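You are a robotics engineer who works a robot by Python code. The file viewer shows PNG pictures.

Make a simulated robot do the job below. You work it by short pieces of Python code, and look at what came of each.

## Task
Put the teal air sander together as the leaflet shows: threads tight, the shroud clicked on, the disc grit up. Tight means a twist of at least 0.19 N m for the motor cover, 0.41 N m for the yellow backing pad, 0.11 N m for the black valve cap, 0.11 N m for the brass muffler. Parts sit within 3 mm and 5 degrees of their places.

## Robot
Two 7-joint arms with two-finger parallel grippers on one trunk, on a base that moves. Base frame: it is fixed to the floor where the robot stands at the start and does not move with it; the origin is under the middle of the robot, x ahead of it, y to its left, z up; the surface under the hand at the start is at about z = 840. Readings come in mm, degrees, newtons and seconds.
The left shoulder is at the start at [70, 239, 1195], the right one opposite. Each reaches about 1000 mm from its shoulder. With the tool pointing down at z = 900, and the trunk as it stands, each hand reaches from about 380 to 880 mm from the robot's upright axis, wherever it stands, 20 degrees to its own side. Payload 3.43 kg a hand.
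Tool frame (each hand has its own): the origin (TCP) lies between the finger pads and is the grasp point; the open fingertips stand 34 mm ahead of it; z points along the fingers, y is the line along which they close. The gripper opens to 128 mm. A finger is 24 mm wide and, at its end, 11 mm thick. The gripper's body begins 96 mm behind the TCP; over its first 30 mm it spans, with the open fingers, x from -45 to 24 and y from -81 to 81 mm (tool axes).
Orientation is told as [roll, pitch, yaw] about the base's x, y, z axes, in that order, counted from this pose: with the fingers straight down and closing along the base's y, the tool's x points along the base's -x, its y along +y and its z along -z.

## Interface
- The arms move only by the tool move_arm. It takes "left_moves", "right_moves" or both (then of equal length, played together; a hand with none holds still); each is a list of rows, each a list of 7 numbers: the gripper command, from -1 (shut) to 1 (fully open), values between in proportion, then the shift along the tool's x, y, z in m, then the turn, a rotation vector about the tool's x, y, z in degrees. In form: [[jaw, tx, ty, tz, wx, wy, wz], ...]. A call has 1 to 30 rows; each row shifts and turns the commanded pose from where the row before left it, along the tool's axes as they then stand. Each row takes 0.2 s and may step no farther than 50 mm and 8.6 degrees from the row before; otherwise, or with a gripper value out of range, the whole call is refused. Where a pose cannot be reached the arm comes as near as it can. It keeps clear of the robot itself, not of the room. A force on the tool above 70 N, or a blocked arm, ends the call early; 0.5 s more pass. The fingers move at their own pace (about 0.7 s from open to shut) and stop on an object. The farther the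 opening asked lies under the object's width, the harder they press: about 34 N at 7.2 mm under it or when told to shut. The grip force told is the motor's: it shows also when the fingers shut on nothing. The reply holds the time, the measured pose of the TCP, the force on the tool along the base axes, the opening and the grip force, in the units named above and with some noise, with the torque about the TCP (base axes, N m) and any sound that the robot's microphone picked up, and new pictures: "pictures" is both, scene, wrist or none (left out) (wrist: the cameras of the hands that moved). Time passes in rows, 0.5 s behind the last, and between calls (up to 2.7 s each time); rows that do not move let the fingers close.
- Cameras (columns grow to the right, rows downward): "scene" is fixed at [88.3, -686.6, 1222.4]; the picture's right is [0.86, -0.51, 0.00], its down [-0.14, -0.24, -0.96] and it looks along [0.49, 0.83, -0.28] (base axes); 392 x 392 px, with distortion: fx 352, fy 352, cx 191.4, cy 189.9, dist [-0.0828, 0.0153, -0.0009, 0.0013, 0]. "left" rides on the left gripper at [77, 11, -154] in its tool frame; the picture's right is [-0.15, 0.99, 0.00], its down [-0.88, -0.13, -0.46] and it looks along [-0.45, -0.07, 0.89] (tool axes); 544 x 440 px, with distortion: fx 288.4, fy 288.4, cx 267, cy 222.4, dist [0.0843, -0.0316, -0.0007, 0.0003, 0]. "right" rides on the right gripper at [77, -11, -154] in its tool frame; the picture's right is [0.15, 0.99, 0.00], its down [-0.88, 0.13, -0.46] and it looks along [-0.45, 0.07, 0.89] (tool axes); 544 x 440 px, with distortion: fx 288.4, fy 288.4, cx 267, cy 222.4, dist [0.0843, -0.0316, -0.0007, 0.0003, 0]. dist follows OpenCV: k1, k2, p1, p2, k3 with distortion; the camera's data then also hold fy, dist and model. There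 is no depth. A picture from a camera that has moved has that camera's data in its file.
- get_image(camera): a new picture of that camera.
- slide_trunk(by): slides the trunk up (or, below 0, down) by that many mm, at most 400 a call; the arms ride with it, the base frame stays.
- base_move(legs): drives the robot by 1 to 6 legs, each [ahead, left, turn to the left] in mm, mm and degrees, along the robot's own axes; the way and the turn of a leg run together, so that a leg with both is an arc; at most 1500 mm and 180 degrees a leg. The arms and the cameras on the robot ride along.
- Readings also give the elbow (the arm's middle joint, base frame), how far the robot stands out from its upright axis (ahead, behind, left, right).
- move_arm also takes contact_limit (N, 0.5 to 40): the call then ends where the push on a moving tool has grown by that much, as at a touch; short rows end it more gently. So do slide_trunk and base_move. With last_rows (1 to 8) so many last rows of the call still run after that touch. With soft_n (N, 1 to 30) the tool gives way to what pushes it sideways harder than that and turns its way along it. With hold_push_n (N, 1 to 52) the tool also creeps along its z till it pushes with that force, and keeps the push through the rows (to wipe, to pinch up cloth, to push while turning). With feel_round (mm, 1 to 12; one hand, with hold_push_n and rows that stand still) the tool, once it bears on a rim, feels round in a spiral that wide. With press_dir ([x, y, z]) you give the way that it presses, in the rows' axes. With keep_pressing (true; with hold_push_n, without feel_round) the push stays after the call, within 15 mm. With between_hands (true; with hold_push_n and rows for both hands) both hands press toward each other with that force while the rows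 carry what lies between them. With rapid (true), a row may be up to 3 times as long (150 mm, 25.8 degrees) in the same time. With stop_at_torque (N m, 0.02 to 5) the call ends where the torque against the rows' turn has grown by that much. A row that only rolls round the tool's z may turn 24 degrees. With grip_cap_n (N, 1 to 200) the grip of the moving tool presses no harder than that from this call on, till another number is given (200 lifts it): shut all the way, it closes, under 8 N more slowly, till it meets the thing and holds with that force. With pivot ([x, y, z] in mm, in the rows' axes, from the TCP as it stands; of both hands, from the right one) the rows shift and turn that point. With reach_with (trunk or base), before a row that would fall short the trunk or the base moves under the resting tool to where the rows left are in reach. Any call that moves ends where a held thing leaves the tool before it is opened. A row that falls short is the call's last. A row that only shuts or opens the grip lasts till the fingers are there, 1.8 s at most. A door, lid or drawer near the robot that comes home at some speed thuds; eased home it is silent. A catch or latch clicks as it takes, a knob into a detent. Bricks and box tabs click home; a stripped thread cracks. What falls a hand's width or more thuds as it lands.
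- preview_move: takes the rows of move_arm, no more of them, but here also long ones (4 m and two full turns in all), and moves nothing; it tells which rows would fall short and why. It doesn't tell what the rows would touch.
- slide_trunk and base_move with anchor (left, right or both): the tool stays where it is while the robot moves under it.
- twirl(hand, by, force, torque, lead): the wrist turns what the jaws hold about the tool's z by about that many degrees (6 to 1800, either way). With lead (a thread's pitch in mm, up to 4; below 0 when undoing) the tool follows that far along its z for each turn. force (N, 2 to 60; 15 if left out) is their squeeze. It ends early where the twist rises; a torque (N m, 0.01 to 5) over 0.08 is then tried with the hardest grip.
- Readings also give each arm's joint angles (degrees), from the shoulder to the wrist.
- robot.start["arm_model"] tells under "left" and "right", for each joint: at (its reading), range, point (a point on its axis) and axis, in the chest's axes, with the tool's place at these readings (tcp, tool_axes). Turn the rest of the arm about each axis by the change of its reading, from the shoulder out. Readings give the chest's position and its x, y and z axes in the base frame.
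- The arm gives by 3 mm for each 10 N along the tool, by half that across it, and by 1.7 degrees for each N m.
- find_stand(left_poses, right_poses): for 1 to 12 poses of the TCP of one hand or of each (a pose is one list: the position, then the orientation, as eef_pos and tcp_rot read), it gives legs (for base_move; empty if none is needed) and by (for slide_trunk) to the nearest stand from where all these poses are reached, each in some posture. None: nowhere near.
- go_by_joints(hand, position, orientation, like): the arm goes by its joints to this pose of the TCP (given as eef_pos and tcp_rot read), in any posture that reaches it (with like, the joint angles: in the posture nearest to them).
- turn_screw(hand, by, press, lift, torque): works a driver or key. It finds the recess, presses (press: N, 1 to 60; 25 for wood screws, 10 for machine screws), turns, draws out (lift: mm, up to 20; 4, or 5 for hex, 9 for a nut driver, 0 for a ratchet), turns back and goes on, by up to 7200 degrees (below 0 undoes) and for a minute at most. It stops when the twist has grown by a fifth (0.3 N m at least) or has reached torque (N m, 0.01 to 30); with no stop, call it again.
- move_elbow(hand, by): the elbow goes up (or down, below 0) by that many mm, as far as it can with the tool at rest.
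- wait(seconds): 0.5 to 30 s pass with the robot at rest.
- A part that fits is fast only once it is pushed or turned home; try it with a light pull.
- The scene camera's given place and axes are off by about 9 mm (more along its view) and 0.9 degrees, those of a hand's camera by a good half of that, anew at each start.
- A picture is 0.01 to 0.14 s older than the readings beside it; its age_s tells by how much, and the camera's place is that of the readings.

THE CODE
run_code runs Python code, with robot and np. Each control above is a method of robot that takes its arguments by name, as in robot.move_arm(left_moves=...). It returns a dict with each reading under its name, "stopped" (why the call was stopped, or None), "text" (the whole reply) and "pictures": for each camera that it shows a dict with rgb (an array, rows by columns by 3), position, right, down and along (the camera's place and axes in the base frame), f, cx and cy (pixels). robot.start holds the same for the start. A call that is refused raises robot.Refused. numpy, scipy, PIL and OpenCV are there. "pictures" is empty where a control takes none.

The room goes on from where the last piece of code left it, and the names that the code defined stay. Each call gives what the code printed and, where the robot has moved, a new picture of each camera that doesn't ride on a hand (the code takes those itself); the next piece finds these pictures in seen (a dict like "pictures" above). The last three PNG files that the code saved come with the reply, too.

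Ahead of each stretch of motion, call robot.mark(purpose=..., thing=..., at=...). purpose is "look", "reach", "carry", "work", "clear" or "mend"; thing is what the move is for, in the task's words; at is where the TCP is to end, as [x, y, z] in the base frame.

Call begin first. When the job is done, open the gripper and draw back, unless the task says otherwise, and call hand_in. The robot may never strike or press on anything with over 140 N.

Request:
begin()

```text
The code runs in /workdir/runs/start0.
clock: 0.0
left_eef_pos: [575.8, 401.3, 1151.3]
left_tcp_rot: [-0.1, 0.1, 0.0]
left_ft_force: [-0.2, 0.0, -0.3]
left_wrist_torque: [-0.01, 0.01, 0.0]
left_opening: 128.3
left_grasp_force: 0.1
left_joint angles: [98.2, 56.9, -70.6, 97.1, 98.3, -115.3, 42.9]
left_elbow: [325.1, 580.5, 1243.2]
right_eef_pos: [683.4, -91.0, 1225.5]
right_tcp_rot: [0.0, 0.0, 0.0]
right_ft_force: [0.5, -0.9, -0.6]
right_wrist_torque: [0.0, 0.0, 0.0]
right_opening: 128.1
right_grasp_force: 0.1
right_joint angles: [107.2, 15.2, -76.1, 65.5, -81.9, 113.2, -126.0]
right_elbow: [471.0, -321.8, 1325.3]
trunk travel left (down, up): [-675.0, 265.0]
robot x, y, heading: [-3.1, 3.2, 0.1]
stands out: [740.0, 299.0, 664.0, 402.0]
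chest position: [5.8, 1.4, 1195.9]
chest axes: [[1.0, 0.0, -0.0045], [0.0, 1.0, -0.0013], [0.0045, 0.0013, 1.0]]
at 0 s; pictures: scene
```

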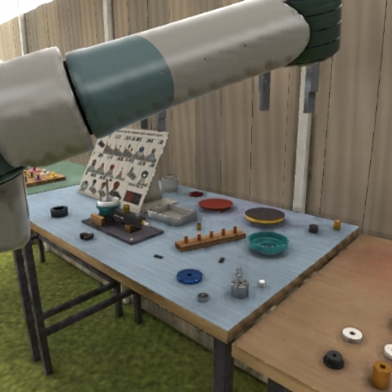

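```python
from PIL import Image
import cv2, json
print(robot.start.keys())
def save(p,name,s=2):
    im=Image.fromarray(p['rgb']); im=im.resize((im.width*s,im.height*s),Image.LANCZOS); im.save(name)
P={}
for c in ['scene','left','right']:
    r=robot.get_image(camera=c)
    P[c]=r['pictures'][c]
    print(c,{k:v for k,v in P[c].items() if k!='rgb'})
    save(P[c],c+'.png',3 if c=='scene' else 2)
print(robot.start['arm_model'])
print(r['text'])
```

```text
dict_keys(['stopped', 'text', 'clock', 'left_eef_pos', 'left_tcp_rot', 'left_ft_force', 'left_wrist_torque', 'left_opening', 'left_grasp_force', 'left_joint angles', 'left_elbow', 'right_eef_pos', 'right_tcp_rot', 'right_ft_force', 'right_wrist_torque', 'right_opening', 'right_grasp_force', 'right_joint angles', 'right_elbow', 'trunk travel left (down, up)', 'robot x, y, heading', 'stands out', 'chest position', 'chest axes', 'pictures', 'arm_model'])
scene {'position': array([  88.3, -686.6, 1222.4]), 'right': array([ 0.862 , -0.5069,  0.    ]), 'down': array([-0.1395, -0.2373, -0.9614]), 'along': array([ 0.4873,  0.8287, -0.2753]), 'f': 352.0, 'cx': 191.4, 'cy': 189.9, 'fy': 352.0, 'dist': array([-0.0828,  0.0153, -0.0009,  0.0013,  0.    ]), 'model': 'radial', 'age_s': 0.044}
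left {'position': array([ 497.2,  412.7, 1305.3]), 'right': array([ 1.468e-01,  9.892e-01, -7.000e-04]), 'down': array([ 0.8809, -0.1304,  0.4549]), 'along': array([ 0.4499, -0.0673, -0.8905]), 'f': 288.4, 'cx': 267.0, 'cy': 222.4, 'fy': 288.4, 'dist': array([ 0.0843, -0.0316, -0.0007,  0.0003,  0.    ]), 'model': 'radial', 'age_s': 0.029}
right {'position': array([ 605.5, -100.1, 1380.2]), 'right': array([-0.1462,  0.9893, -0.001 ]), 'down': array([0.8807, 0.1306, 0.4553]), 'along': array([ 0.4506,  0.0657, -0.8903]), 'f': 288.4, 'cx': 267.0, 'cy': 222.4, 'fy': 288.4, 'dist': array([ 0.0843, -0.0316, -0.0007,  0.0003,  0.    ]), 'model': 'radial', 'age_s': 0.02}
{'left': {'at': [98.18, 56.87, -70.55, 97.09, 98.29, -115.27, 42.87], 'range': [[-66.0, 170.0], [-23.0, 147.0], [-147.0, 147.0], [2.0, 144.0], [-164.0, 164.0], [-115.0, 115.0], [-172.0, 172.0]], 'point': [[64.6, 161.7, 0.9], [64.6, 237.9, 1.0], [134.1, 345.5, 11.4], [320.1, 579.8, 50.3], [411.7, 538.5, 101.1], [562.7, 397.7, 199.8], [563.1, 397.8, 144.8]], 'axis': [[0.0, -1.0, -0.0013], [-0.1467, -0.0013, 0.9892], [-0.5406, -0.8373, -0.0813], [0.4141, -0.1808, -0.8921], [-0.66, 0.6153, -0.4311], [-0.68, -0.7332, -0.0055], [-0.0071, -0.0009, 1.0]], 'slides': [False, False, False, False, False, False, False], 'tcp': [564.4, 397.9, -36.2], 'tool_axes': [[-1.0, -0.0004, -0.0071], [-0.0004, 1.0, 0.0009], [0.0071, 0.0009, -1.0]]}, 'right': {'at': [107.18, 15.21, -76.09, 65.48, -81.86, 113.15, -126.02], 'range': [[-66.0, 170.0], [-23.0, 147.0], [-147.0, 147.0], [2.0, 144.0], [-164.0, 164.0], [-115.0, 115.0], [-172.0, 172.0]], 'point': [[64.6, -164.8, 0.4], [64.6, -241.0, 0.3], [183.0, -274.8, 37.5], [464.6, -323.0, 134.1], [547.5, -263.5, 181.5], [670.6, -93.5, 272.8], [671.0, -93.4, 217.8]], 'axis': [[0.0, -1.0, -0.0013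], [0.2996, 0.0012, -0.9541], [0.9206, -0.2628, 0.2888], [-0.351, -0.2332, 0.9069], [0.5376, 0.7428, 0.3991], [-0.8087, 0.5883, -0.0056], [0.0083, 0.002, -1.0]], 'slides': [False, False, False, False, False, False, False], 'tcp': [672.5, -93.0, 36.8], 'tool_axes': [[-1.0, 0.0002, -0.0083], [0.0002, 1.0, 0.002], [0.0083, 0.002, -1.0]]}}
taken
at 0 s; pictures: scene.png, left.png, right.png
```

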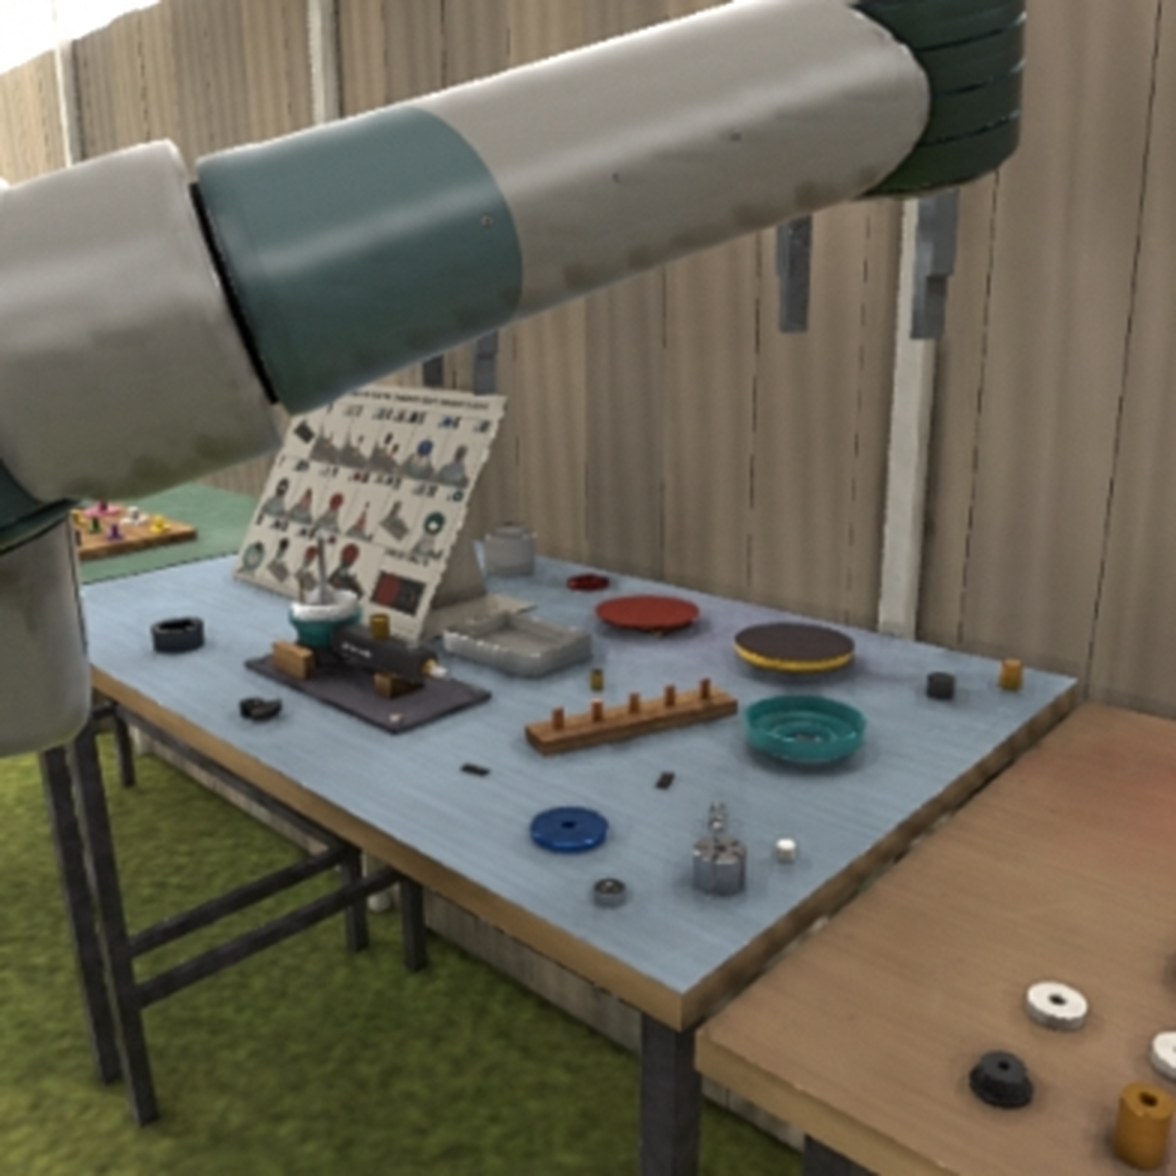

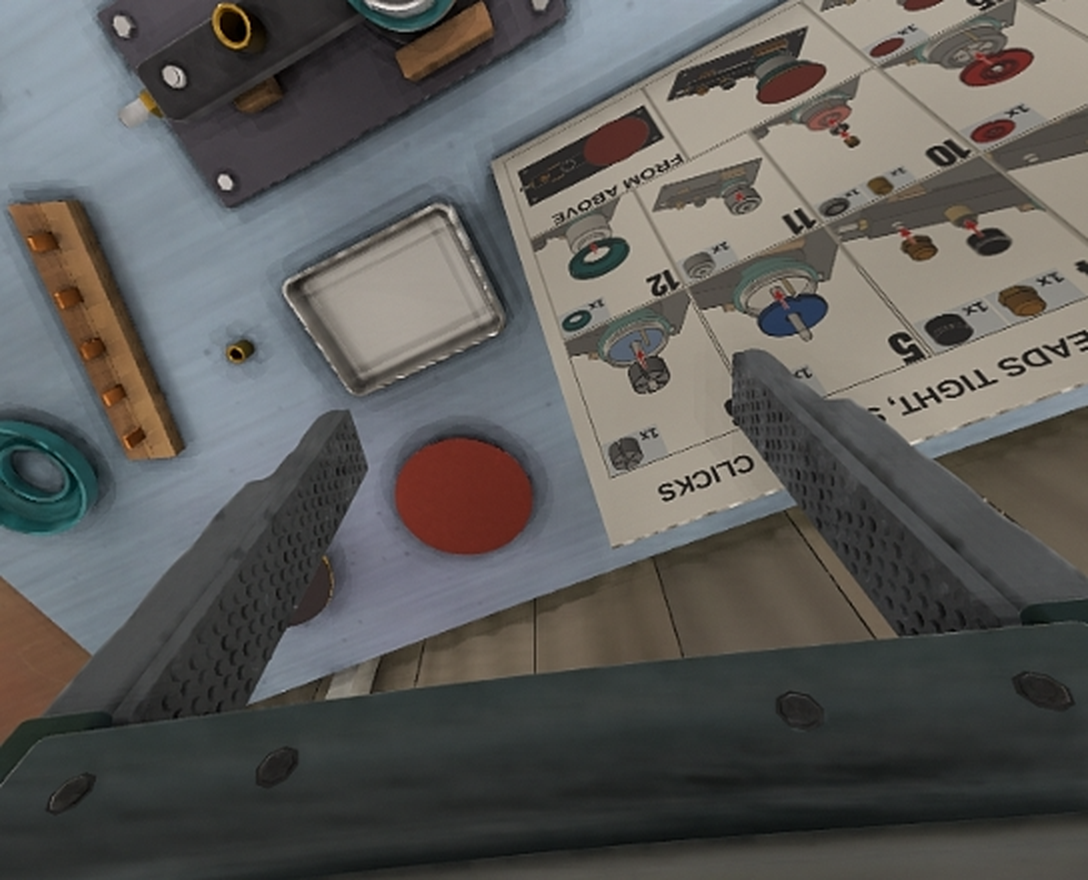

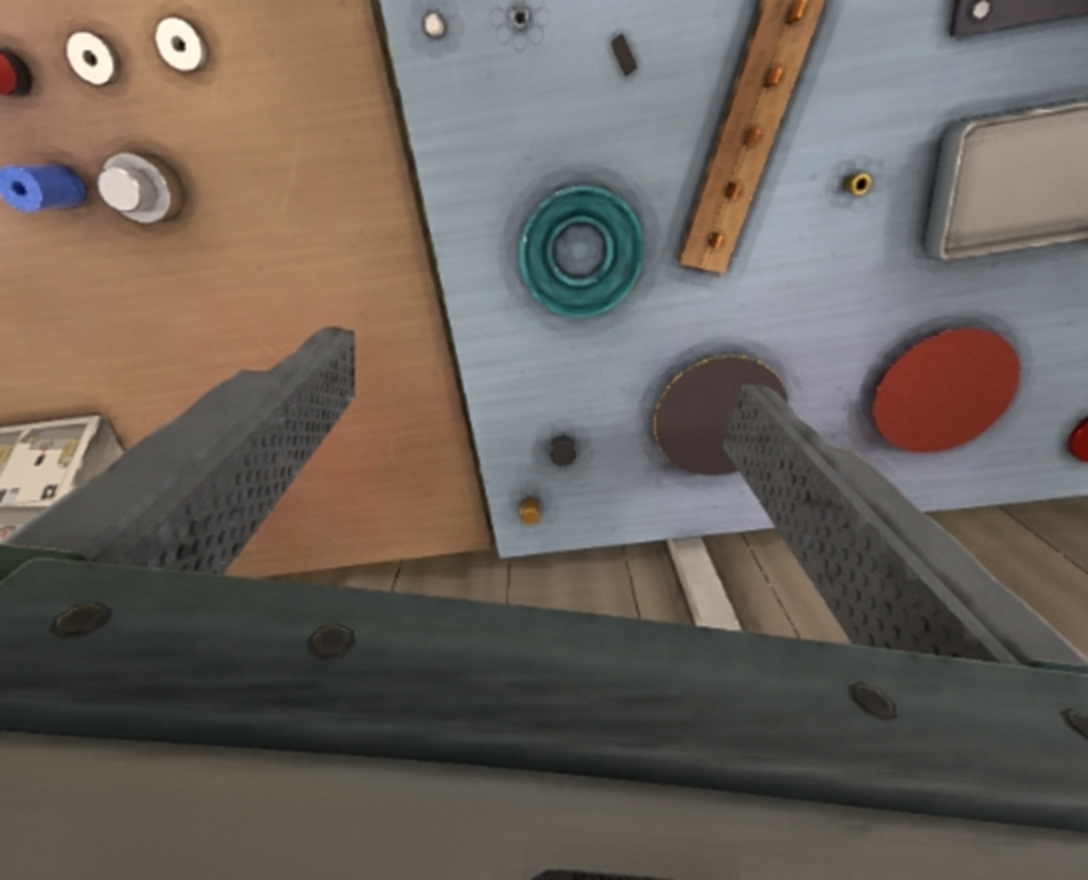

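```python
from scipy.spatial.transform import Rotation as Rot
np.set_printoptions(precision=2,suppress=True,linewidth=160)
def Kof(p): return np.array([[p['f'],0,p['cx']],[0,p.get('fy',p['f']),p['cy']],[0,0,1.]])
def Rof(p): return np.array([p['right'],p['down'],p['along']],float)
def ray(p,u,v):
    n=cv2.undistortPoints(np.array([[[u,v]]],float),Kof(p),np.array(p['dist'],float))[0,0]
    d=Rof(p).T@np.array([n[0],n[1],1.]); return d/np.linalg.norm(d)
def onz(p,u,v,z):
    d=ray(p,u,v); o=np.array(p['position'],float); return o+d*(z-o[2])/d[2]
def proj(p,X):
    X=np.atleast_2d(np.array(X,float)); Xc=(X-p['position'])@Rof(p).T
    x=Xc[:,0]/Xc[:,2]; y=Xc[:,1]/Xc[:,2]; k1,k2,p1,p2,k3=p['dist']; r2=x*x+y*y
    g=1+k1*r2+k2*r2*r2+k3*r2**3
    xd=x*g+2*p1*x*y+p2*(r2+2*x*x); yd=y*g+p1*(r2+2*y*y)+2*p2*x*y
    out=np.stack([p['f']*xd+p['cx'],p.get('fy',p['f'])*yd+p['cy']],1)
    out[(Xc[:,2]<=0)|(r2>2.2)]=-1e4
    return out
def tri(obs):
    A=np.zeros((3,3));b=np.zeros(3)
    for p,u,v in obs:
        d=ray(p,u,v);M=np.eye(3)-np.outer(d,d);A+=M;b+=M@p['position']
    X=np.linalg.solve(A,b)
    return X,[np.round(np.linalg.norm(np.cross(ray(p,u,v),X-p['position'])),1) for p,u,v in obs]
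def snap(c,n=6):
    ps=[robot.get_image(camera=c)['pictures'][c] for i in range(n)]
    p=dict(ps[-1]); p['rgb']=np.clip(np.mean([q['rgb'].astype(float) for q in ps],0)+.5,0,255).astype(np.uint8)
    for k in ['position','right','down','along']: p[k]=np.mean([q[k] for q in ps],0)
    return p
def crop(p,box,name,s=6,grid=10,rot=False):
    x0,y0,x1,y1=box
    im=cv2.resize(p['rgb'][y0:y1,x0:x1],None,fx=s,fy=s,interpolation=cv2.INTER_CUBIC)
    im=np.ascontiguousarray(im)
    if grid:
        for x in range((x0+grid-1)//grid*grid,x1,grid):
            X=int((x-x0+.5)*s); cv2.line(im,(X,0),(X,8),(255,255,0),1); cv2.putText(im,str(x),(X-12,20),0,.38,(255,255,0),1)
        for y in range((y0+grid-1)//grid*grid,y1,grid):
            Y=int((y-y0+.5)*s); cv2.line(im,(0,Y),(8,Y),(255,255,0),1); cv2.putText(im,str(y),(10,Y+4),0,.38,(255,255,0),1)
    if rot: im=im[::-1,::-1]
    Image.fromarray(im).save(name)
def warp(p,O,ex,ey,w,h,s):
    gx,gy=np.meshgrid(np.arange(int(w*s))/s,np.arange(int(h*s))/s)
    X=np.array(O,float)+gx[...,None]*np.array(ex,float)+gy[...,None]*np.array(ey,float)
    uv=proj(p,X.reshape(-1,3)).reshape(gx.shape+(2,)).astype(np.float32)
    return cv2.remap(p['rgb'],uv[...,0],uv[...,1],cv2.INTER_CUBIC)
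S0=snap('scene',12);L0=snap('left',8);R0=snap('right',8)
crop(S0,(70,120,200,250),'a.png',8)
crop(S0,(150,170,370,320),'b.png',6)
crop(L0,(230,0,544,290),'c.png',4,0,True)
for n,(u,v) in dict(lf_br=(137,216),lf_bl=(78,192),body=(108,208),blue=(190,277),bearing=(203,298),rotor=(240,294),white=(262,284),shroud=(268,247),pad=(265,221),disc=(216,208),cap=(313,231),muff=(337,228),redp=(196,195),cover=(170,189),cyl=(59,214),cw=(87,237),brass=(199,229),v1=(158,257),v2=(222,260),c1=(227,331),c2=(359,227)).items():
    print(n,onz(S0,u,v,840))
print(tri([(S0,167.5,133),(L0,306,273)]))
print(tri([(S0,137,216),(L0,246,79)]))
```

```text
lf_br [466.79 294.29 840.  ]
lf_bl [368.42 662.73 840.  ]
body [411.37 415.94 840.  ]
blue [ 422.02 -113.11  840.  ]
bearing [ 403.64 -193.92  840.  ]
rotor [ 472.97 -219.18  840.  ]
white [ 534.5  -213.16  840.  ]
shroud [666.13 -85.83 840.  ]
pad [783.71  57.04 840.  ]
disc [724.58 233.05 840.  ]
cap [847.07 -73.08 840.  ]
muff [924.74 -94.4  840.  ]
redp [744.8  395.75 840.  ]
cover [698.28 518.92 840.  ]
cyl [254.68 437.25 840.  ]
cw [286.55 208.3  840.  ]
brass [578.92 105.11 840.  ]
v1 [403.26   5.6  840.  ]
v2 [525.5  -83.84 840.  ]
c1 [ 385.94 -296.34  840.  ]
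c2 [ 987.02 -123.78  840.  ]
(array([ 656.32,  427.77, 1080.66]), [np.float64(11.3), np.float64(11.3)])
(array([500.72, 379.65, 806.63]), [np.float64(0.9), np.float64(0.9)])
at 0 s; pictures: a.png, b.png, c.png
```

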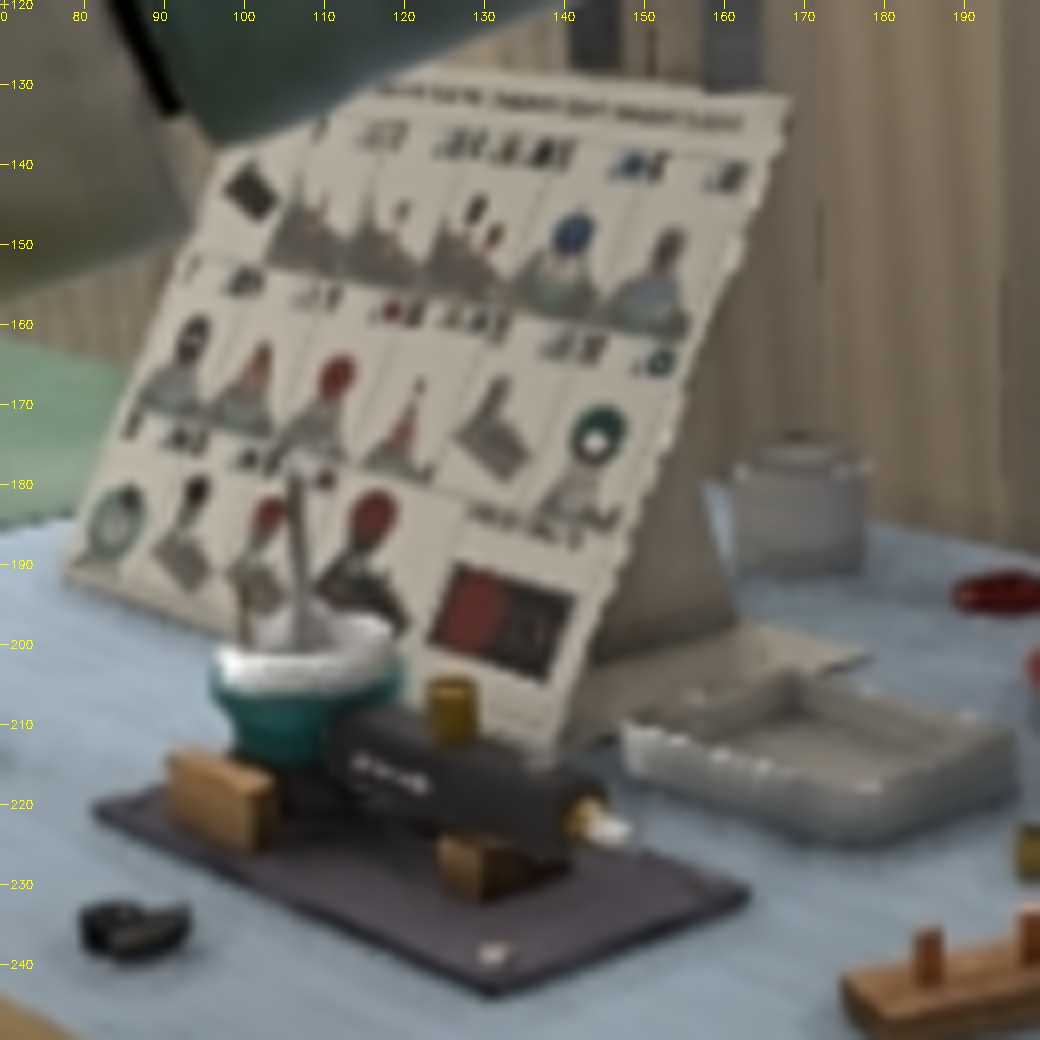

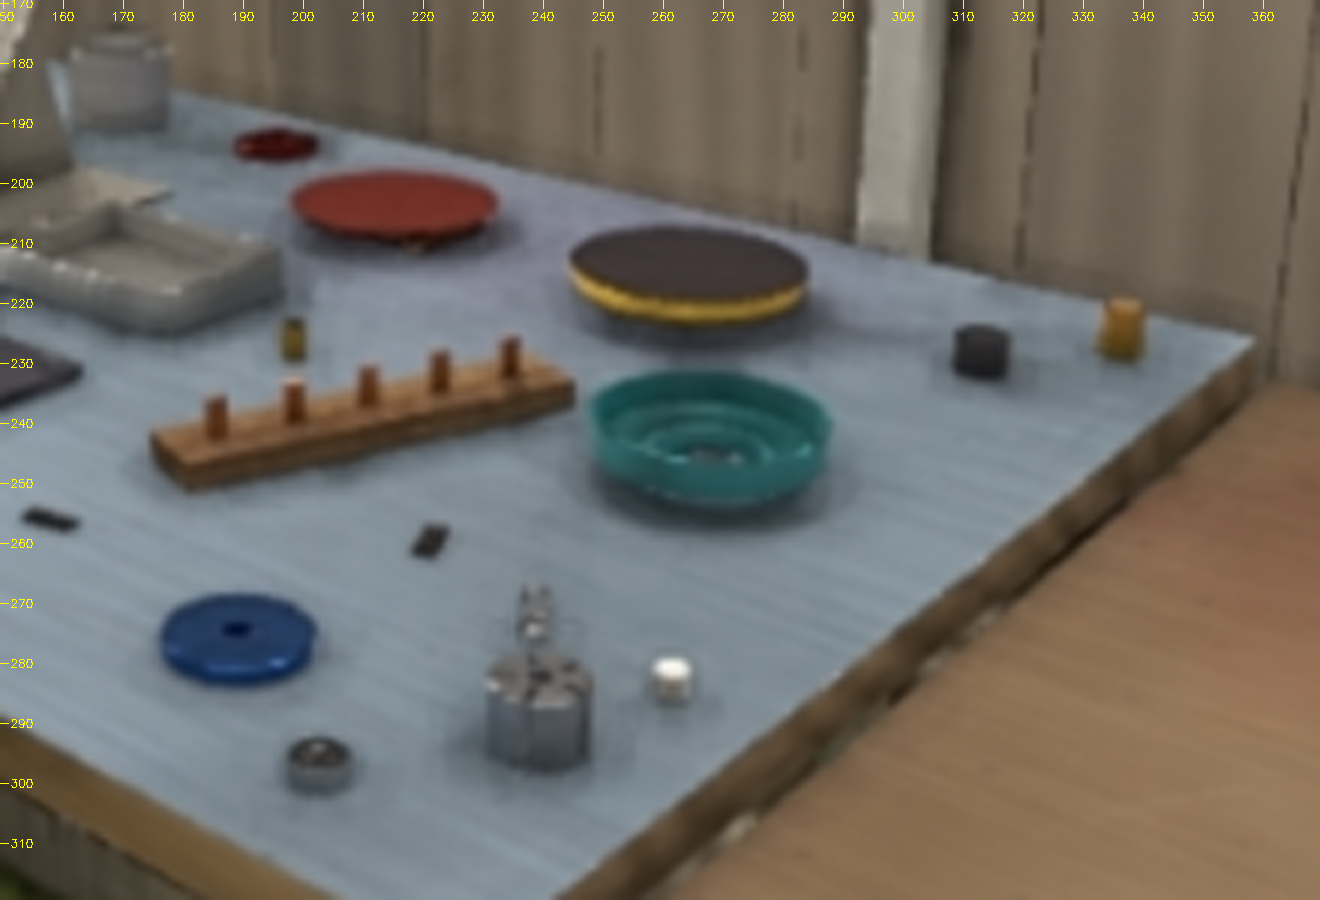

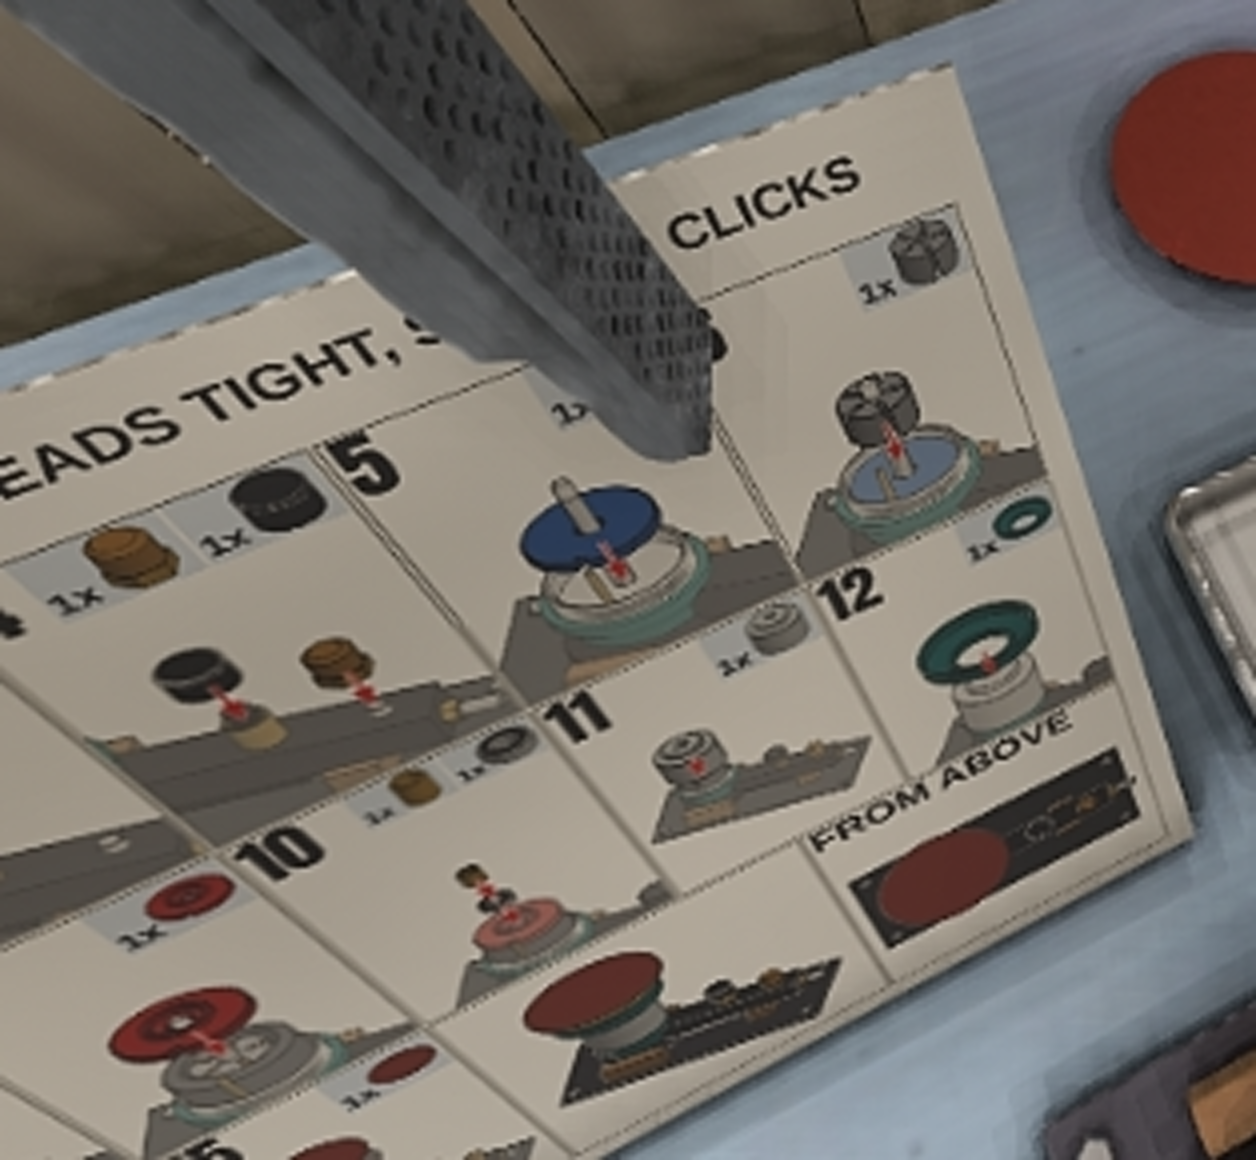

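```python
print('brass',tri([(S0,198.5,225),(L0,119,175.5),(R0,429.5,91.5)]))
print('brass LR',tri([(L0,119,175.5),(R0,429.5,91.5)]))
print('disc',tri([(S0,215.5,203.5),(L0,232,248),(R0,473.5,194.5)]))
print('disc LR',tri([(L0,232,248),(R0,473.5,194.5)]))
print('corner',tri([(S0,358.5,226),(R0,250,278)]))
print('bolt',tri([(L0,112.5,91),(R0,490.5,4.5)]))
print('vane dark',tri([(S0,221.5,259.5),(R0,311.5,27)]))
print('white',tri([(S0,261.5,282),(R0,217,12.5)]))
print('cap',tri([(S0,313,227),(R0,281.5,225)]))
print('muff',tri([(S0,336.5,224),(R0,265,255)]))
print('shroud',tri([(S0,268,239.5),(R0,290.5,125.5)]))
print('valve',tri([(S0,126,205),(L0,115,13)]))
crop(L0,(0,0,290,290),'a.png',4,20)
crop(R0,(190,0,544,290),'b.png',4,20)
```

```text
brass (array([604.83, 157.53, 840.24]), [np.float64(11.1), np.float64(8.6), np.float64(13.6)])
brass LR (array([602.1 , 161.26, 861.52]), [np.float64(3.9), np.float64(3.9)])
disc (array([767.53, 310.13, 839.85]), [np.float64(13.8), np.float64(9.3), np.float64(16.5)])
disc LR (array([756.68, 309.32, 865.65]), [np.float64(3.9), np.float64(3.9)])
corner (array([1051.57,  -78.61,  813.44]), [np.float64(2.4), np.float64(2.4)])
bolt (array([487.23, 198.56, 861.03]), [np.float64(4.1), np.float64(4.1)])
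vane dark (array([541.9 , -45.5 , 822.09]), [np.float64(8.1), np.float64(8.1)])
white (array([ 544.95, -191.25,  830.91]), [np.float64(6.1), np.float64(6.1)])
cap (array([890.66, -30.45, 827.55]), [np.float64(4.7), np.float64(4.7)])
muff (array([971.14, -53.98, 828.38]), [np.float64(3.6), np.float64(3.6)])
shroud (array([686.04, -52.54, 843.78]), [np.float64(7.4), np.float64(7.4)])
valve (array([417.56, 251.6 , 896.96]), [np.float64(0.1), np.float64(0.1)])
at 0 s; pictures: a.png, b.png
```

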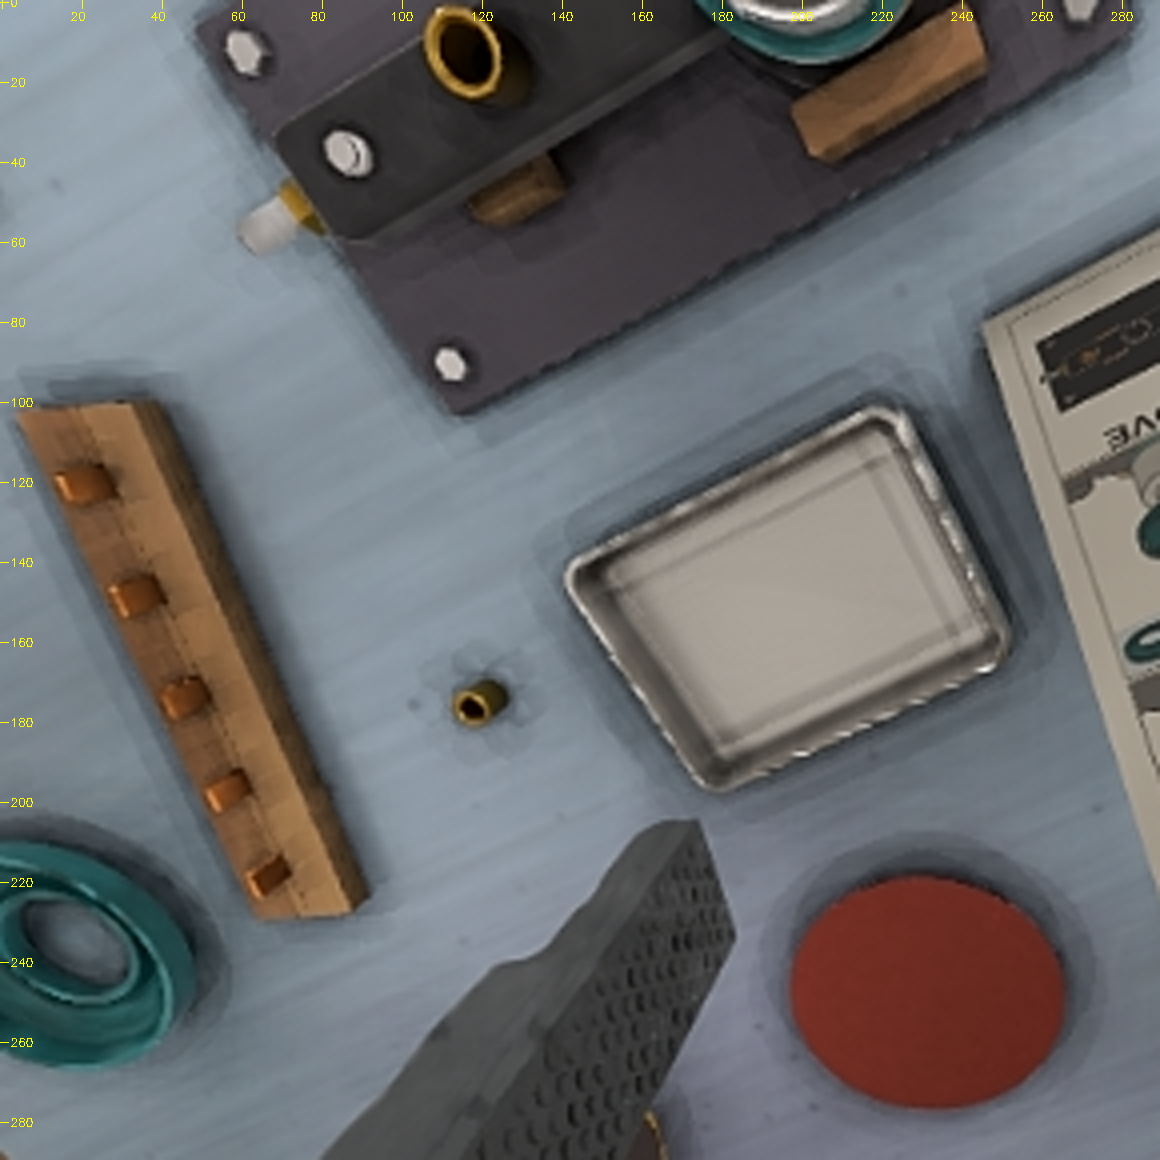

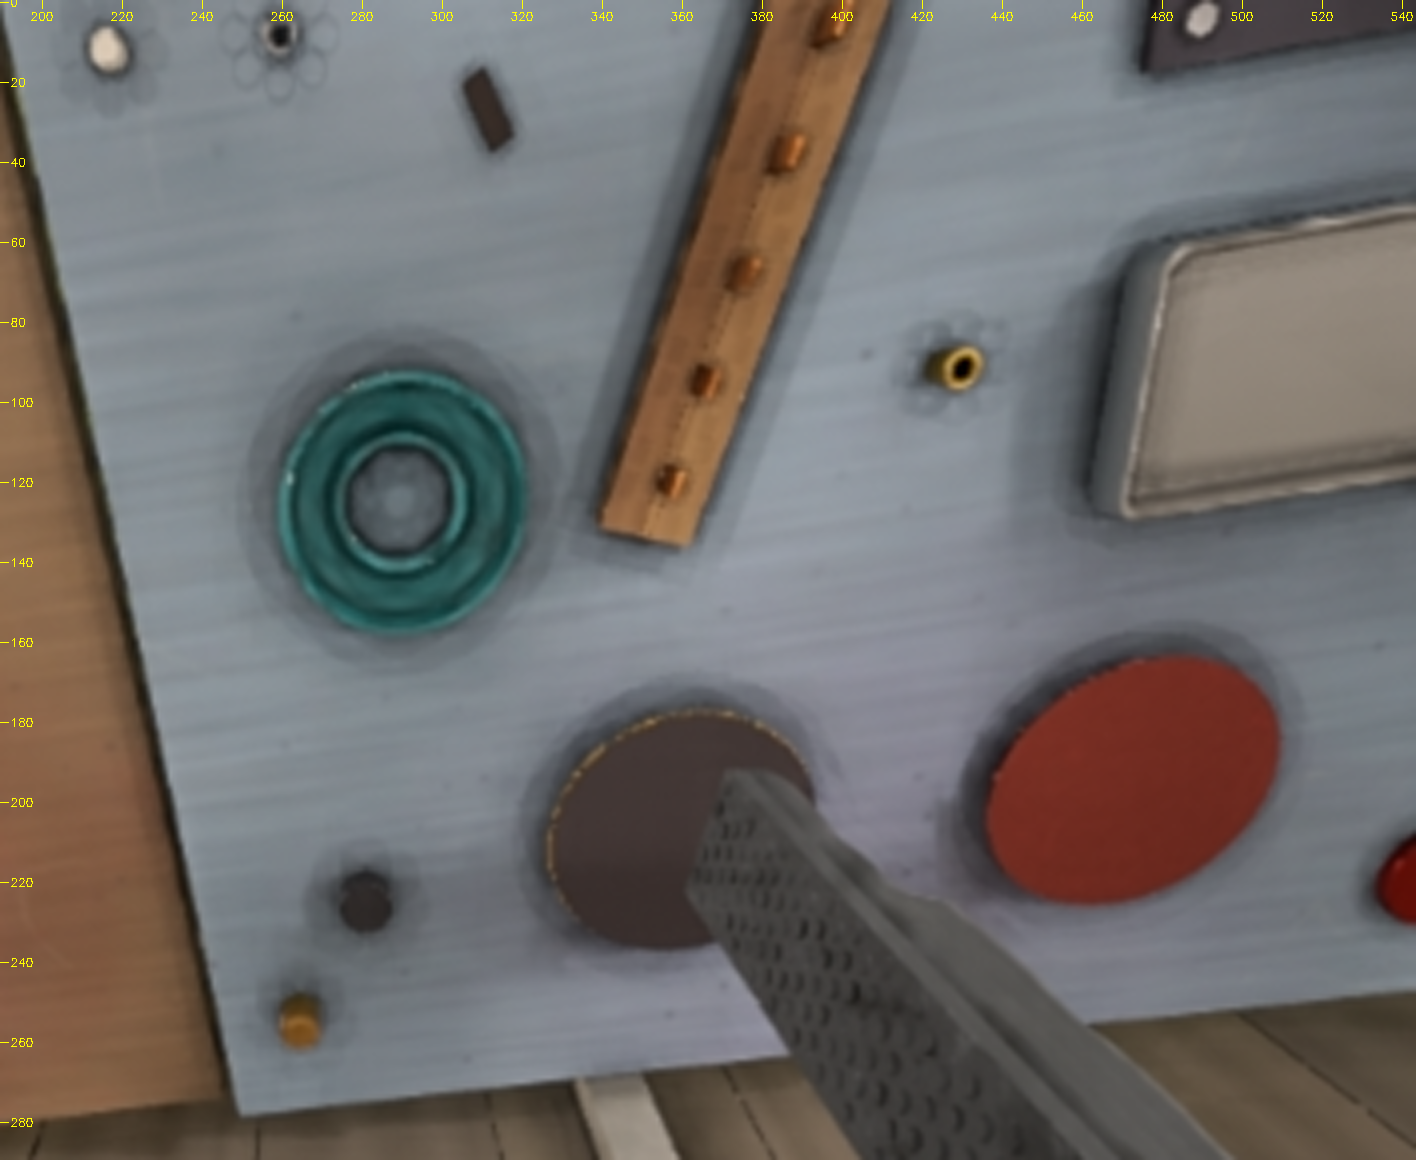

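```python
D0=np.diag([-1.,1,-1])
def TR(r,p,y): return Rot.from_euler('xyz',[r,p,y],degrees=True).as_matrix()@D0
def RPY(R): return Rot.from_matrix(R@D0).as_euler('xyz',degrees=True)
br=onz(L0,246,79,841); b2=onz(L0,400,1,841); print(br,b2)
e=(b2-br)/np.linalg.norm(b2-br); print(e,np.degrees(np.arctan2(e[1],e[0])))
d=ray(L0,306,273); t=((br-L0['position'])@e)/(d@e); tr=L0['position']+t*d; print(tr,np.linalg.norm(tr-br))
print(tri([(S0,168,131.5),(L0,306,273)]))
print('plate',onz(L0,114,103,848),onz(L0,283,8,848),onz(L0,47,6,848))
print('table far',onz(R0,250,278,840),onz(R0,540,248,840),onz(R0,190,5,840))
print('cap',onz(R0,281.5,226,858),'muff',onz(R0,265,256,862))
for pos in ([960,-60,880],[880,-35,880],[740,560,880],[420,350,900],[260,470,870],[410,-180,870]):
    print(pos,robot.find_stand(right_poses=[pos+[0,0,0]]) if pos[1]<200 else robot.find_stand(left_poses=[pos+[0,0,0]]))
```

```text
[501.3  381.62 841.  ] [447.35 588.73 841.  ]
[-0.25  0.97  0.  ] 104.59919505572611
[ 665.24  424.32 1086.77] 298.4971875205094
(array([ 655.92,  426.97, 1084.71]), [np.float64(9.1), np.float64(9.1)])
plate [506.   189.18 848.  ] [431.82 442.4  848.  ] [390.56 152.37 848.  ]
table far [1028.45  -78.12  840.  ] [854.99 514.54 840.  ] [ 539.06 -225.49  840.  ]
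cap [873.63 -31.   858.  ] muff [948.45 -54.27 862.  ]
[960, -60, 880] {'stopped': None, 'text': 'legs: [[225.0, 75.0, 0.0], [0.0, 0.0, 15.0]]\nby: 0.0', 'legs': [[225.0, 75.0, 0.0], [0.0, 0.0, 15.0]], 'by': 0.0, 'pictures': {}}
[880, -35, 880] {'stopped': None, 'text': 'legs: [[225.0, 75.0, 0.0]]\nby: 0.0', 'legs': [[225.0, 75.0, 0.0]], 'by': 0.0, 'pictures': {}}
[740, 560, 880] {'stopped': None, 'text': 'legs: [[150.0, 0.0, 0.0]]\nby: 0.0', 'legs': [[150.0, 0.0, 0.0]], 'by': 0.0, 'pictures': {}}
[420, 350, 900] {'stopped': None, 'text': 'legs: []\nby: 0.0', 'legs': [], 'by': 0.0, 'pictures': {}}
[260, 470, 870] {'stopped': None, 'text': 'legs: []\nby: 0.0', 'legs': [], 'by': 0.0, 'pictures': {}}
[410, -180, 870] {'stopped': None, 'text': 'legs: []\nby: 0.0', 'legs': [], 'by': 0.0, 'pictures': {}}
at 0 s; pictures: scene
```

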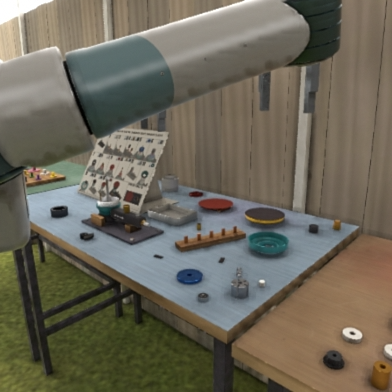

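```python
from scipy.spatial.transform import Slerp
from scipy.interpolate import PchipInterpolator
ST={k:v for k,v in robot.start.items() if k not in('pictures','arm_model')}
CMD={h:(np.array(ST[h+'_eef_pos'],float),TR(*ST[h+'_tcp_rot'])) for h in('left','right')}
JAW={'left':1.,'right':1.}
LOG=[]
def pose(h): return np.array(ST[h+'_eef_pos'],float),TR(*ST[h+'_tcp_rot'])
def upd(r):
    for k,v in r.items():
        if k not in('pictures',): ST[k]=v
    LOG.append(r['text']); return r
def jaw(mm): return float(np.clip(mm/64.-1,-1,1))
def torows(p,R,poses,jaws):
    rows=[]
    for (q,Q),j in zip(poses,jaws):
        t=R.T@(q-p)/1000; w=Rot.from_matrix(R.T@Q).as_rotvec(degrees=True)
        rows.append([float(j)]+t.tolist()+w.tolist()); p,R=q,Q
    return rows
def plan(p,R,wps,step=40,ang=7.5,n=None,rad=35,ease=True):
    # smooth path through waypoints (pos,R); corners rounded by rad
    P=[np.array(p,float)]+[np.array(w[0],float) for w in wps]; Rs=[R]+[w[1] for w in wps]
    c=[max(np.linalg.norm(P[i+1]-P[i])/step,np.degrees(Rot.from_matrix(Rs[i].T@Rs[i+1]).magnitude())/ang,1e-3) for i in range(len(wps))]
    s=np.r_[0,np.cumsum(c)]; sl=Slerp(s,Rot.from_matrix(np.array(Rs))); P=np.array(P)
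    def at(u):
        x=np.array([np.interp(u,s,P[:,k]) for k in range(3)])
        for i in range(1,len(s)-1):
            h=min(rad/step,c[i-1]/2,c[i]/2)
            if abs(u-s[i])<h:
                a=P[i]+(P[i-1]-P[i])*h/c[i-1]; b=P[i]+(P[i+1]-P[i])*h/c[i]; t=(u-s[i]+h)/(2*h)
                x=(1-t)**2*a+2*t*(1-t)*P[i]+t*t*b
        return x,sl(min(max(u,0),s[-1])).as_matrix()
    N=n or max(1,int(np.ceil(s[-1]+(1.0 if ease and s[-1]>1.2 else 0))))
    w=np.ones(N)
    if ease and N>=3: w[0]=.55; w[-1]=.45
    us=np.cumsum(w)/w.sum()*s[-1]
    return [at(u) for u in us],us/s[-1]
def mkrows(h,wps,j=None,start=None,jspan=(0,1),**k):
    p,R=start or CMD[h]
    poses,fr=plan(p,R,wps,**k)
    j0=JAW[h]; j1=j0 if j is None else j
    js=[j0+(j1-j0)*np.clip((f-jspan[0])/(jspan[1]-jspan[0]),0,1) for f in fr]
    return torows(p,R,poses,js)
def show(h):
    print(h,'pos',np.round(ST[h+'_eef_pos'],1),'rot',np.round(ST[h+'_tcp_rot'],1),'F',ST[h+'_ft_force'],'T',ST[h+'_wrist_torque'],'open',ST[h+'_opening'],'grip',ST[h+'_grasp_force'],'q',ST[h+'_joint angles'],'stop',ST.get('stopped'))
def prev(h,wps,**k):
    rows=mkrows(h,wps,**k); print(len(rows),'rows'); print(robot.preview_move(**{h+'_moves':rows[:30]})['text'])
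CM={'left':np.array([77,11,-154.]),'right':np.array([77,-11,-154.])}
def fakecam(h,p,R):
    q=dict(L0 if h=='left' else R0); R_=TR(*robot.start[h+'_tcp_rot']); M=R@R_.T
    q['position']=p+R@CM[h]
    for k in('right','down','along'): q[k]=M@q[k]
    return q
up=(tr-br)/np.linalg.norm(tr-br); nrm=np.cross(-e,up); ctr=br+210*e+148*up; print(nrm,ctr)
corn=np.array([br,tr,tr+420*e,br+420*e])
for pit,yaw,dist,dz in[(-44,20,270,0),(-36,20,265,30),(-30,22,260,40)]:
    R=TR(0,pit,yaw); cam=ctr+dist*nrm+up*dz; p=cam-R@CM['left']
    print(pit,p,proj(fakecam('left',p,R),corn).round().tolist(),[(p+R@np.array([0,s*75,34])-ctr)@nrm for s in(-1,1)])
    prev('left',[(p,R)])
```

```text
[-0.8  -0.21  0.57] [529.65 606.02 962.85]
-44 [ 470.86  595.18 1058.8 ] [[-62.0, -46.0], [56.0, 318.0], [472.0, 273.0], [513.0, -94.0]] [np.float64(64.49080676142762), np.float64(76.11502716895941)]
8 rows
every row is in reach
-36 [ 482.35  597.24 1058.63] [[-33.0, -25.0], [41.0, 336.0], [492.0, 293.0], [501.0, -65.0]] [np.float64(56.061107957008836), np.float64(67.68532836454067)]
7 rows
every row is in reach
-30 [ 481.8   601.41 1048.48] [[-21.0, -2.0], [11.0, 362.0], [494.0, 323.0], [483.0, -17.0]] [np.float64(49.13044062553032), np.float64(65.03857665120466)]
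8 rows
every row is in reach
at 0 s; pictures: scene
```

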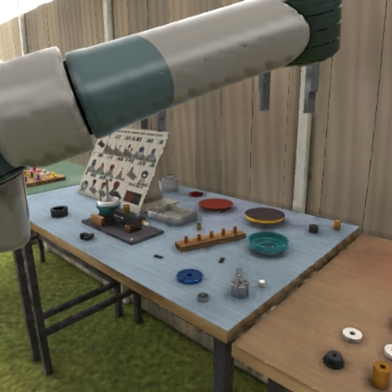

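```python
mask=np.zeros((440,544),np.uint8)
for pl in([(350,410),(330,410),(270,478),(250,480),(30,718),(250,700),(365,468)],[(738,352),(770,350),(830,400),(860,402),(1088,570),(1088,610),(895,635),(735,415)],[(0,730),(1088,600),(1088,880),(0,880)]):
    cv2.fillPoly(mask,[(np.array(pl)/2).astype(np.int32)],1)
mask=cv2.dilate(mask,np.ones((7,7),np.uint8))
a,b=np.meshgrid(np.linspace(205,410,12),np.linspace(12,262,14)); pts=br+a.reshape(-1,1)*e+b.reshape(-1,1)*up
rng=np.random.default_rng(0); best=[]
for i in range(60000):
    R=TR(rng.uniform(-8,8),rng.uniform(-45,-10),rng.uniform(5,35)); p=np.array([rng.uniform(380,540),rng.uniform(560,740),rng.uniform(1030,1180)])
    if min((p+R@np.array([0,s*75,34])-ctr)@nrm for s in(-1,1))<45: continue
    c=fakecam('left',p,R); uv=proj(c,pts)
    if uv.min()<4 or uv[:,0].max()>540 or uv[:,1].max()>430: continue
    if mask[uv[:,1].astype(int),uv[:,0].astype(int)].sum()>0: continue
    g=uv.reshape(14,12,2); sv=np.linalg.norm(np.diff(g,axis=0),axis=2).mean()/19.2; su=np.linalg.norm(np.diff(g,axis=1),axis=2).mean()/18.6
    best.append((np.sqrt(sv*su),sv,su,p,RPY(R)))
best.sort(key=lambda t:-t[0])
for t in best[:6]: print(t)
```

```text
(np.float64(0.9619259603305687), np.float64(0.9893314333337727), np.float64(0.9352796464172547), array([ 403.36,  641.17, 1063.81]), array([  7.31, -44.18,  19.08]))
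(np.float64(0.9365346899147582), np.float64(0.9588777946142695), np.float64(0.914712208729961), array([ 405.03,  640.5 , 1068.44]), array([  6.15, -39.96,  20.98]))
(np.float64(0.9251887437439668), np.float64(0.9515070968011086), np.float64(0.8995983471150732), array([ 404.8 ,  626.11, 1055.77]), array([  4.13, -41.75,  27.26]))
(np.float64(0.9166312536563892), np.float64(0.932456406568296), np.float64(0.9010746768011443), array([ 381.17,  684.8 , 1066.05]), array([ -2.99, -40.34,  13.06]))
(np.float64(0.9161799647104331), np.float64(0.9436681466544304), np.float64(0.8894924881301434), array([ 415.35,  624.7 , 1068.62]), array([  6.87, -37.35,  25.89]))
(np.float64(0.9131170475852455), np.float64(0.9552538861333281), np.float64(0.8728388909944949), array([ 433.35,  614.89, 1072.61]), array([  7.26, -36.45,  32.92]))
at 0 s; pictures: none, as the robot has not moved
```

```python
def apply_rows(p,R,rows):
    for r in rows:
        p=p+R@np.array(r[1:4])*1000; R=R@Rot.from_rotvec(r[4:7],degrees=True).as_matrix()
    return p,R
def run(L=None,Rr=None,quiet=False,**kw):
    a={}
    if L is not None: a['left_moves']=L
    if Rr is not None: a['right_moves']=Rr
    r=upd(robot.move_arm(**a,**kw))
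    for h,rows in(('left',L),('right',Rr)):
        if rows is None: continue
        JAW[h]=rows[-1][0]
        if r['stopped'] or any(k in kw for k in('hold_push_n','soft_n','pivot')): CMD[h]=pose(h)
        else: CMD[h]=apply_rows(*CMD[h],rows)
        if not quiet: show(h); print('   err',pose(h)[0]-CMD[h][0])
    ex=[l for l in r['text'].split('\n') if not l.startswith(('left_','right_','clock','trunk','robot x','stands','chest'))]
    if ex: print('   ',ex)
    return r
def go(h,wps,j=None,kw={},quiet=False,**k):
    rows=mkrows(h,wps,j,**k)
    return run(**{'L' if h=='left' else 'Rr':rows},quiet=quiet,**kw)
V={}
def view(name,h,n=6):
    p=snap(h,n); p['h']=h; p['tcp']=pose(h) if h!='scene' else None; V[name]=p; return p
L0['h']='left';R0['h']='right';V['L0']=L0;V['R0']=R0
tgt=(np.array([405,640,1065.]),TR(6,-42,20))
prev('left',[tgt])
robot.mark(purpose='look',thing='leaflet',at=tgt[0].tolist())
r=go('left',[tgt]); print(r['text'])
L1=view('L1','left',10); save(L1,'a.png')
im=warp(L1,tr+425*e+up*5,-e,-up,430,310,3.2); Image.fromarray(im).save('b.png')
```

```text
9 rows
every row is in reach
left pos [ 402.6  640.  1067.9] rot [  6.  -42.1  20.1] F [0.0, 0.1, 1.1] T [-0.04, 0.0, -0.01] open 128.3 grip 0.1 q [96.7, 112.2, -85.2, 132.8, 62.7, -72.2, 45.7] stop None
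   err [-2.4  0.   2.9]
    ["left joints allow a turn about the tool's z of: [320.0, -130.0]"]
clock: 3.2
left_eef_pos: [402.6, 640.0, 1067.9]
left_tcp_rot: [6.0, -42.1, 20.1]
left_ft_force: [0.0, 0.1, 1.1]
left_wrist_torque: [-0.04, 0.0, -0.01]
left_opening: 128.3
left_grasp_force: 0.1
left_joint angles: [96.7, 112.2, -85.2, 132.8, 62.7, -72.2, 45.7]
left_elbow: [-60.0, 646.4, 1183.9]
right_eef_pos: [682.9, -91.0, 1225.6]
right_tcp_rot: [-0.1, 0.1, 0.0]
right_ft_force: [-0.5, 0.3, 0.3]
right_wrist_torque: [-0.01, -0.03, 0.01]
right_opening: 128.1
right_grasp_force: 0.0
right_joint angles: [106.7, 15.1, -75.6, 65.1, -82.4, 113.5, -126.3]
right_elbow: [470.1, -319.3, 1325.0]
left joints allow a turn about the tool's z of: [320.0, -130.0]
trunk travel left (down, up): [-675.0, 265.0]
robot x, y, heading: [-3.1, 3.2, 0.1]
stands out: [740.0, 299.0, 722.0, 401.0]
chest position: [3.0, 2.7, 1195.6]
chest axes: [[1.0, 0.0, -0.0029], [0.0, 1.0, -0.0018], [0.0029, 0.0018, 1.0]]
at 3 s; pictures: scene, a.png, b.png
```

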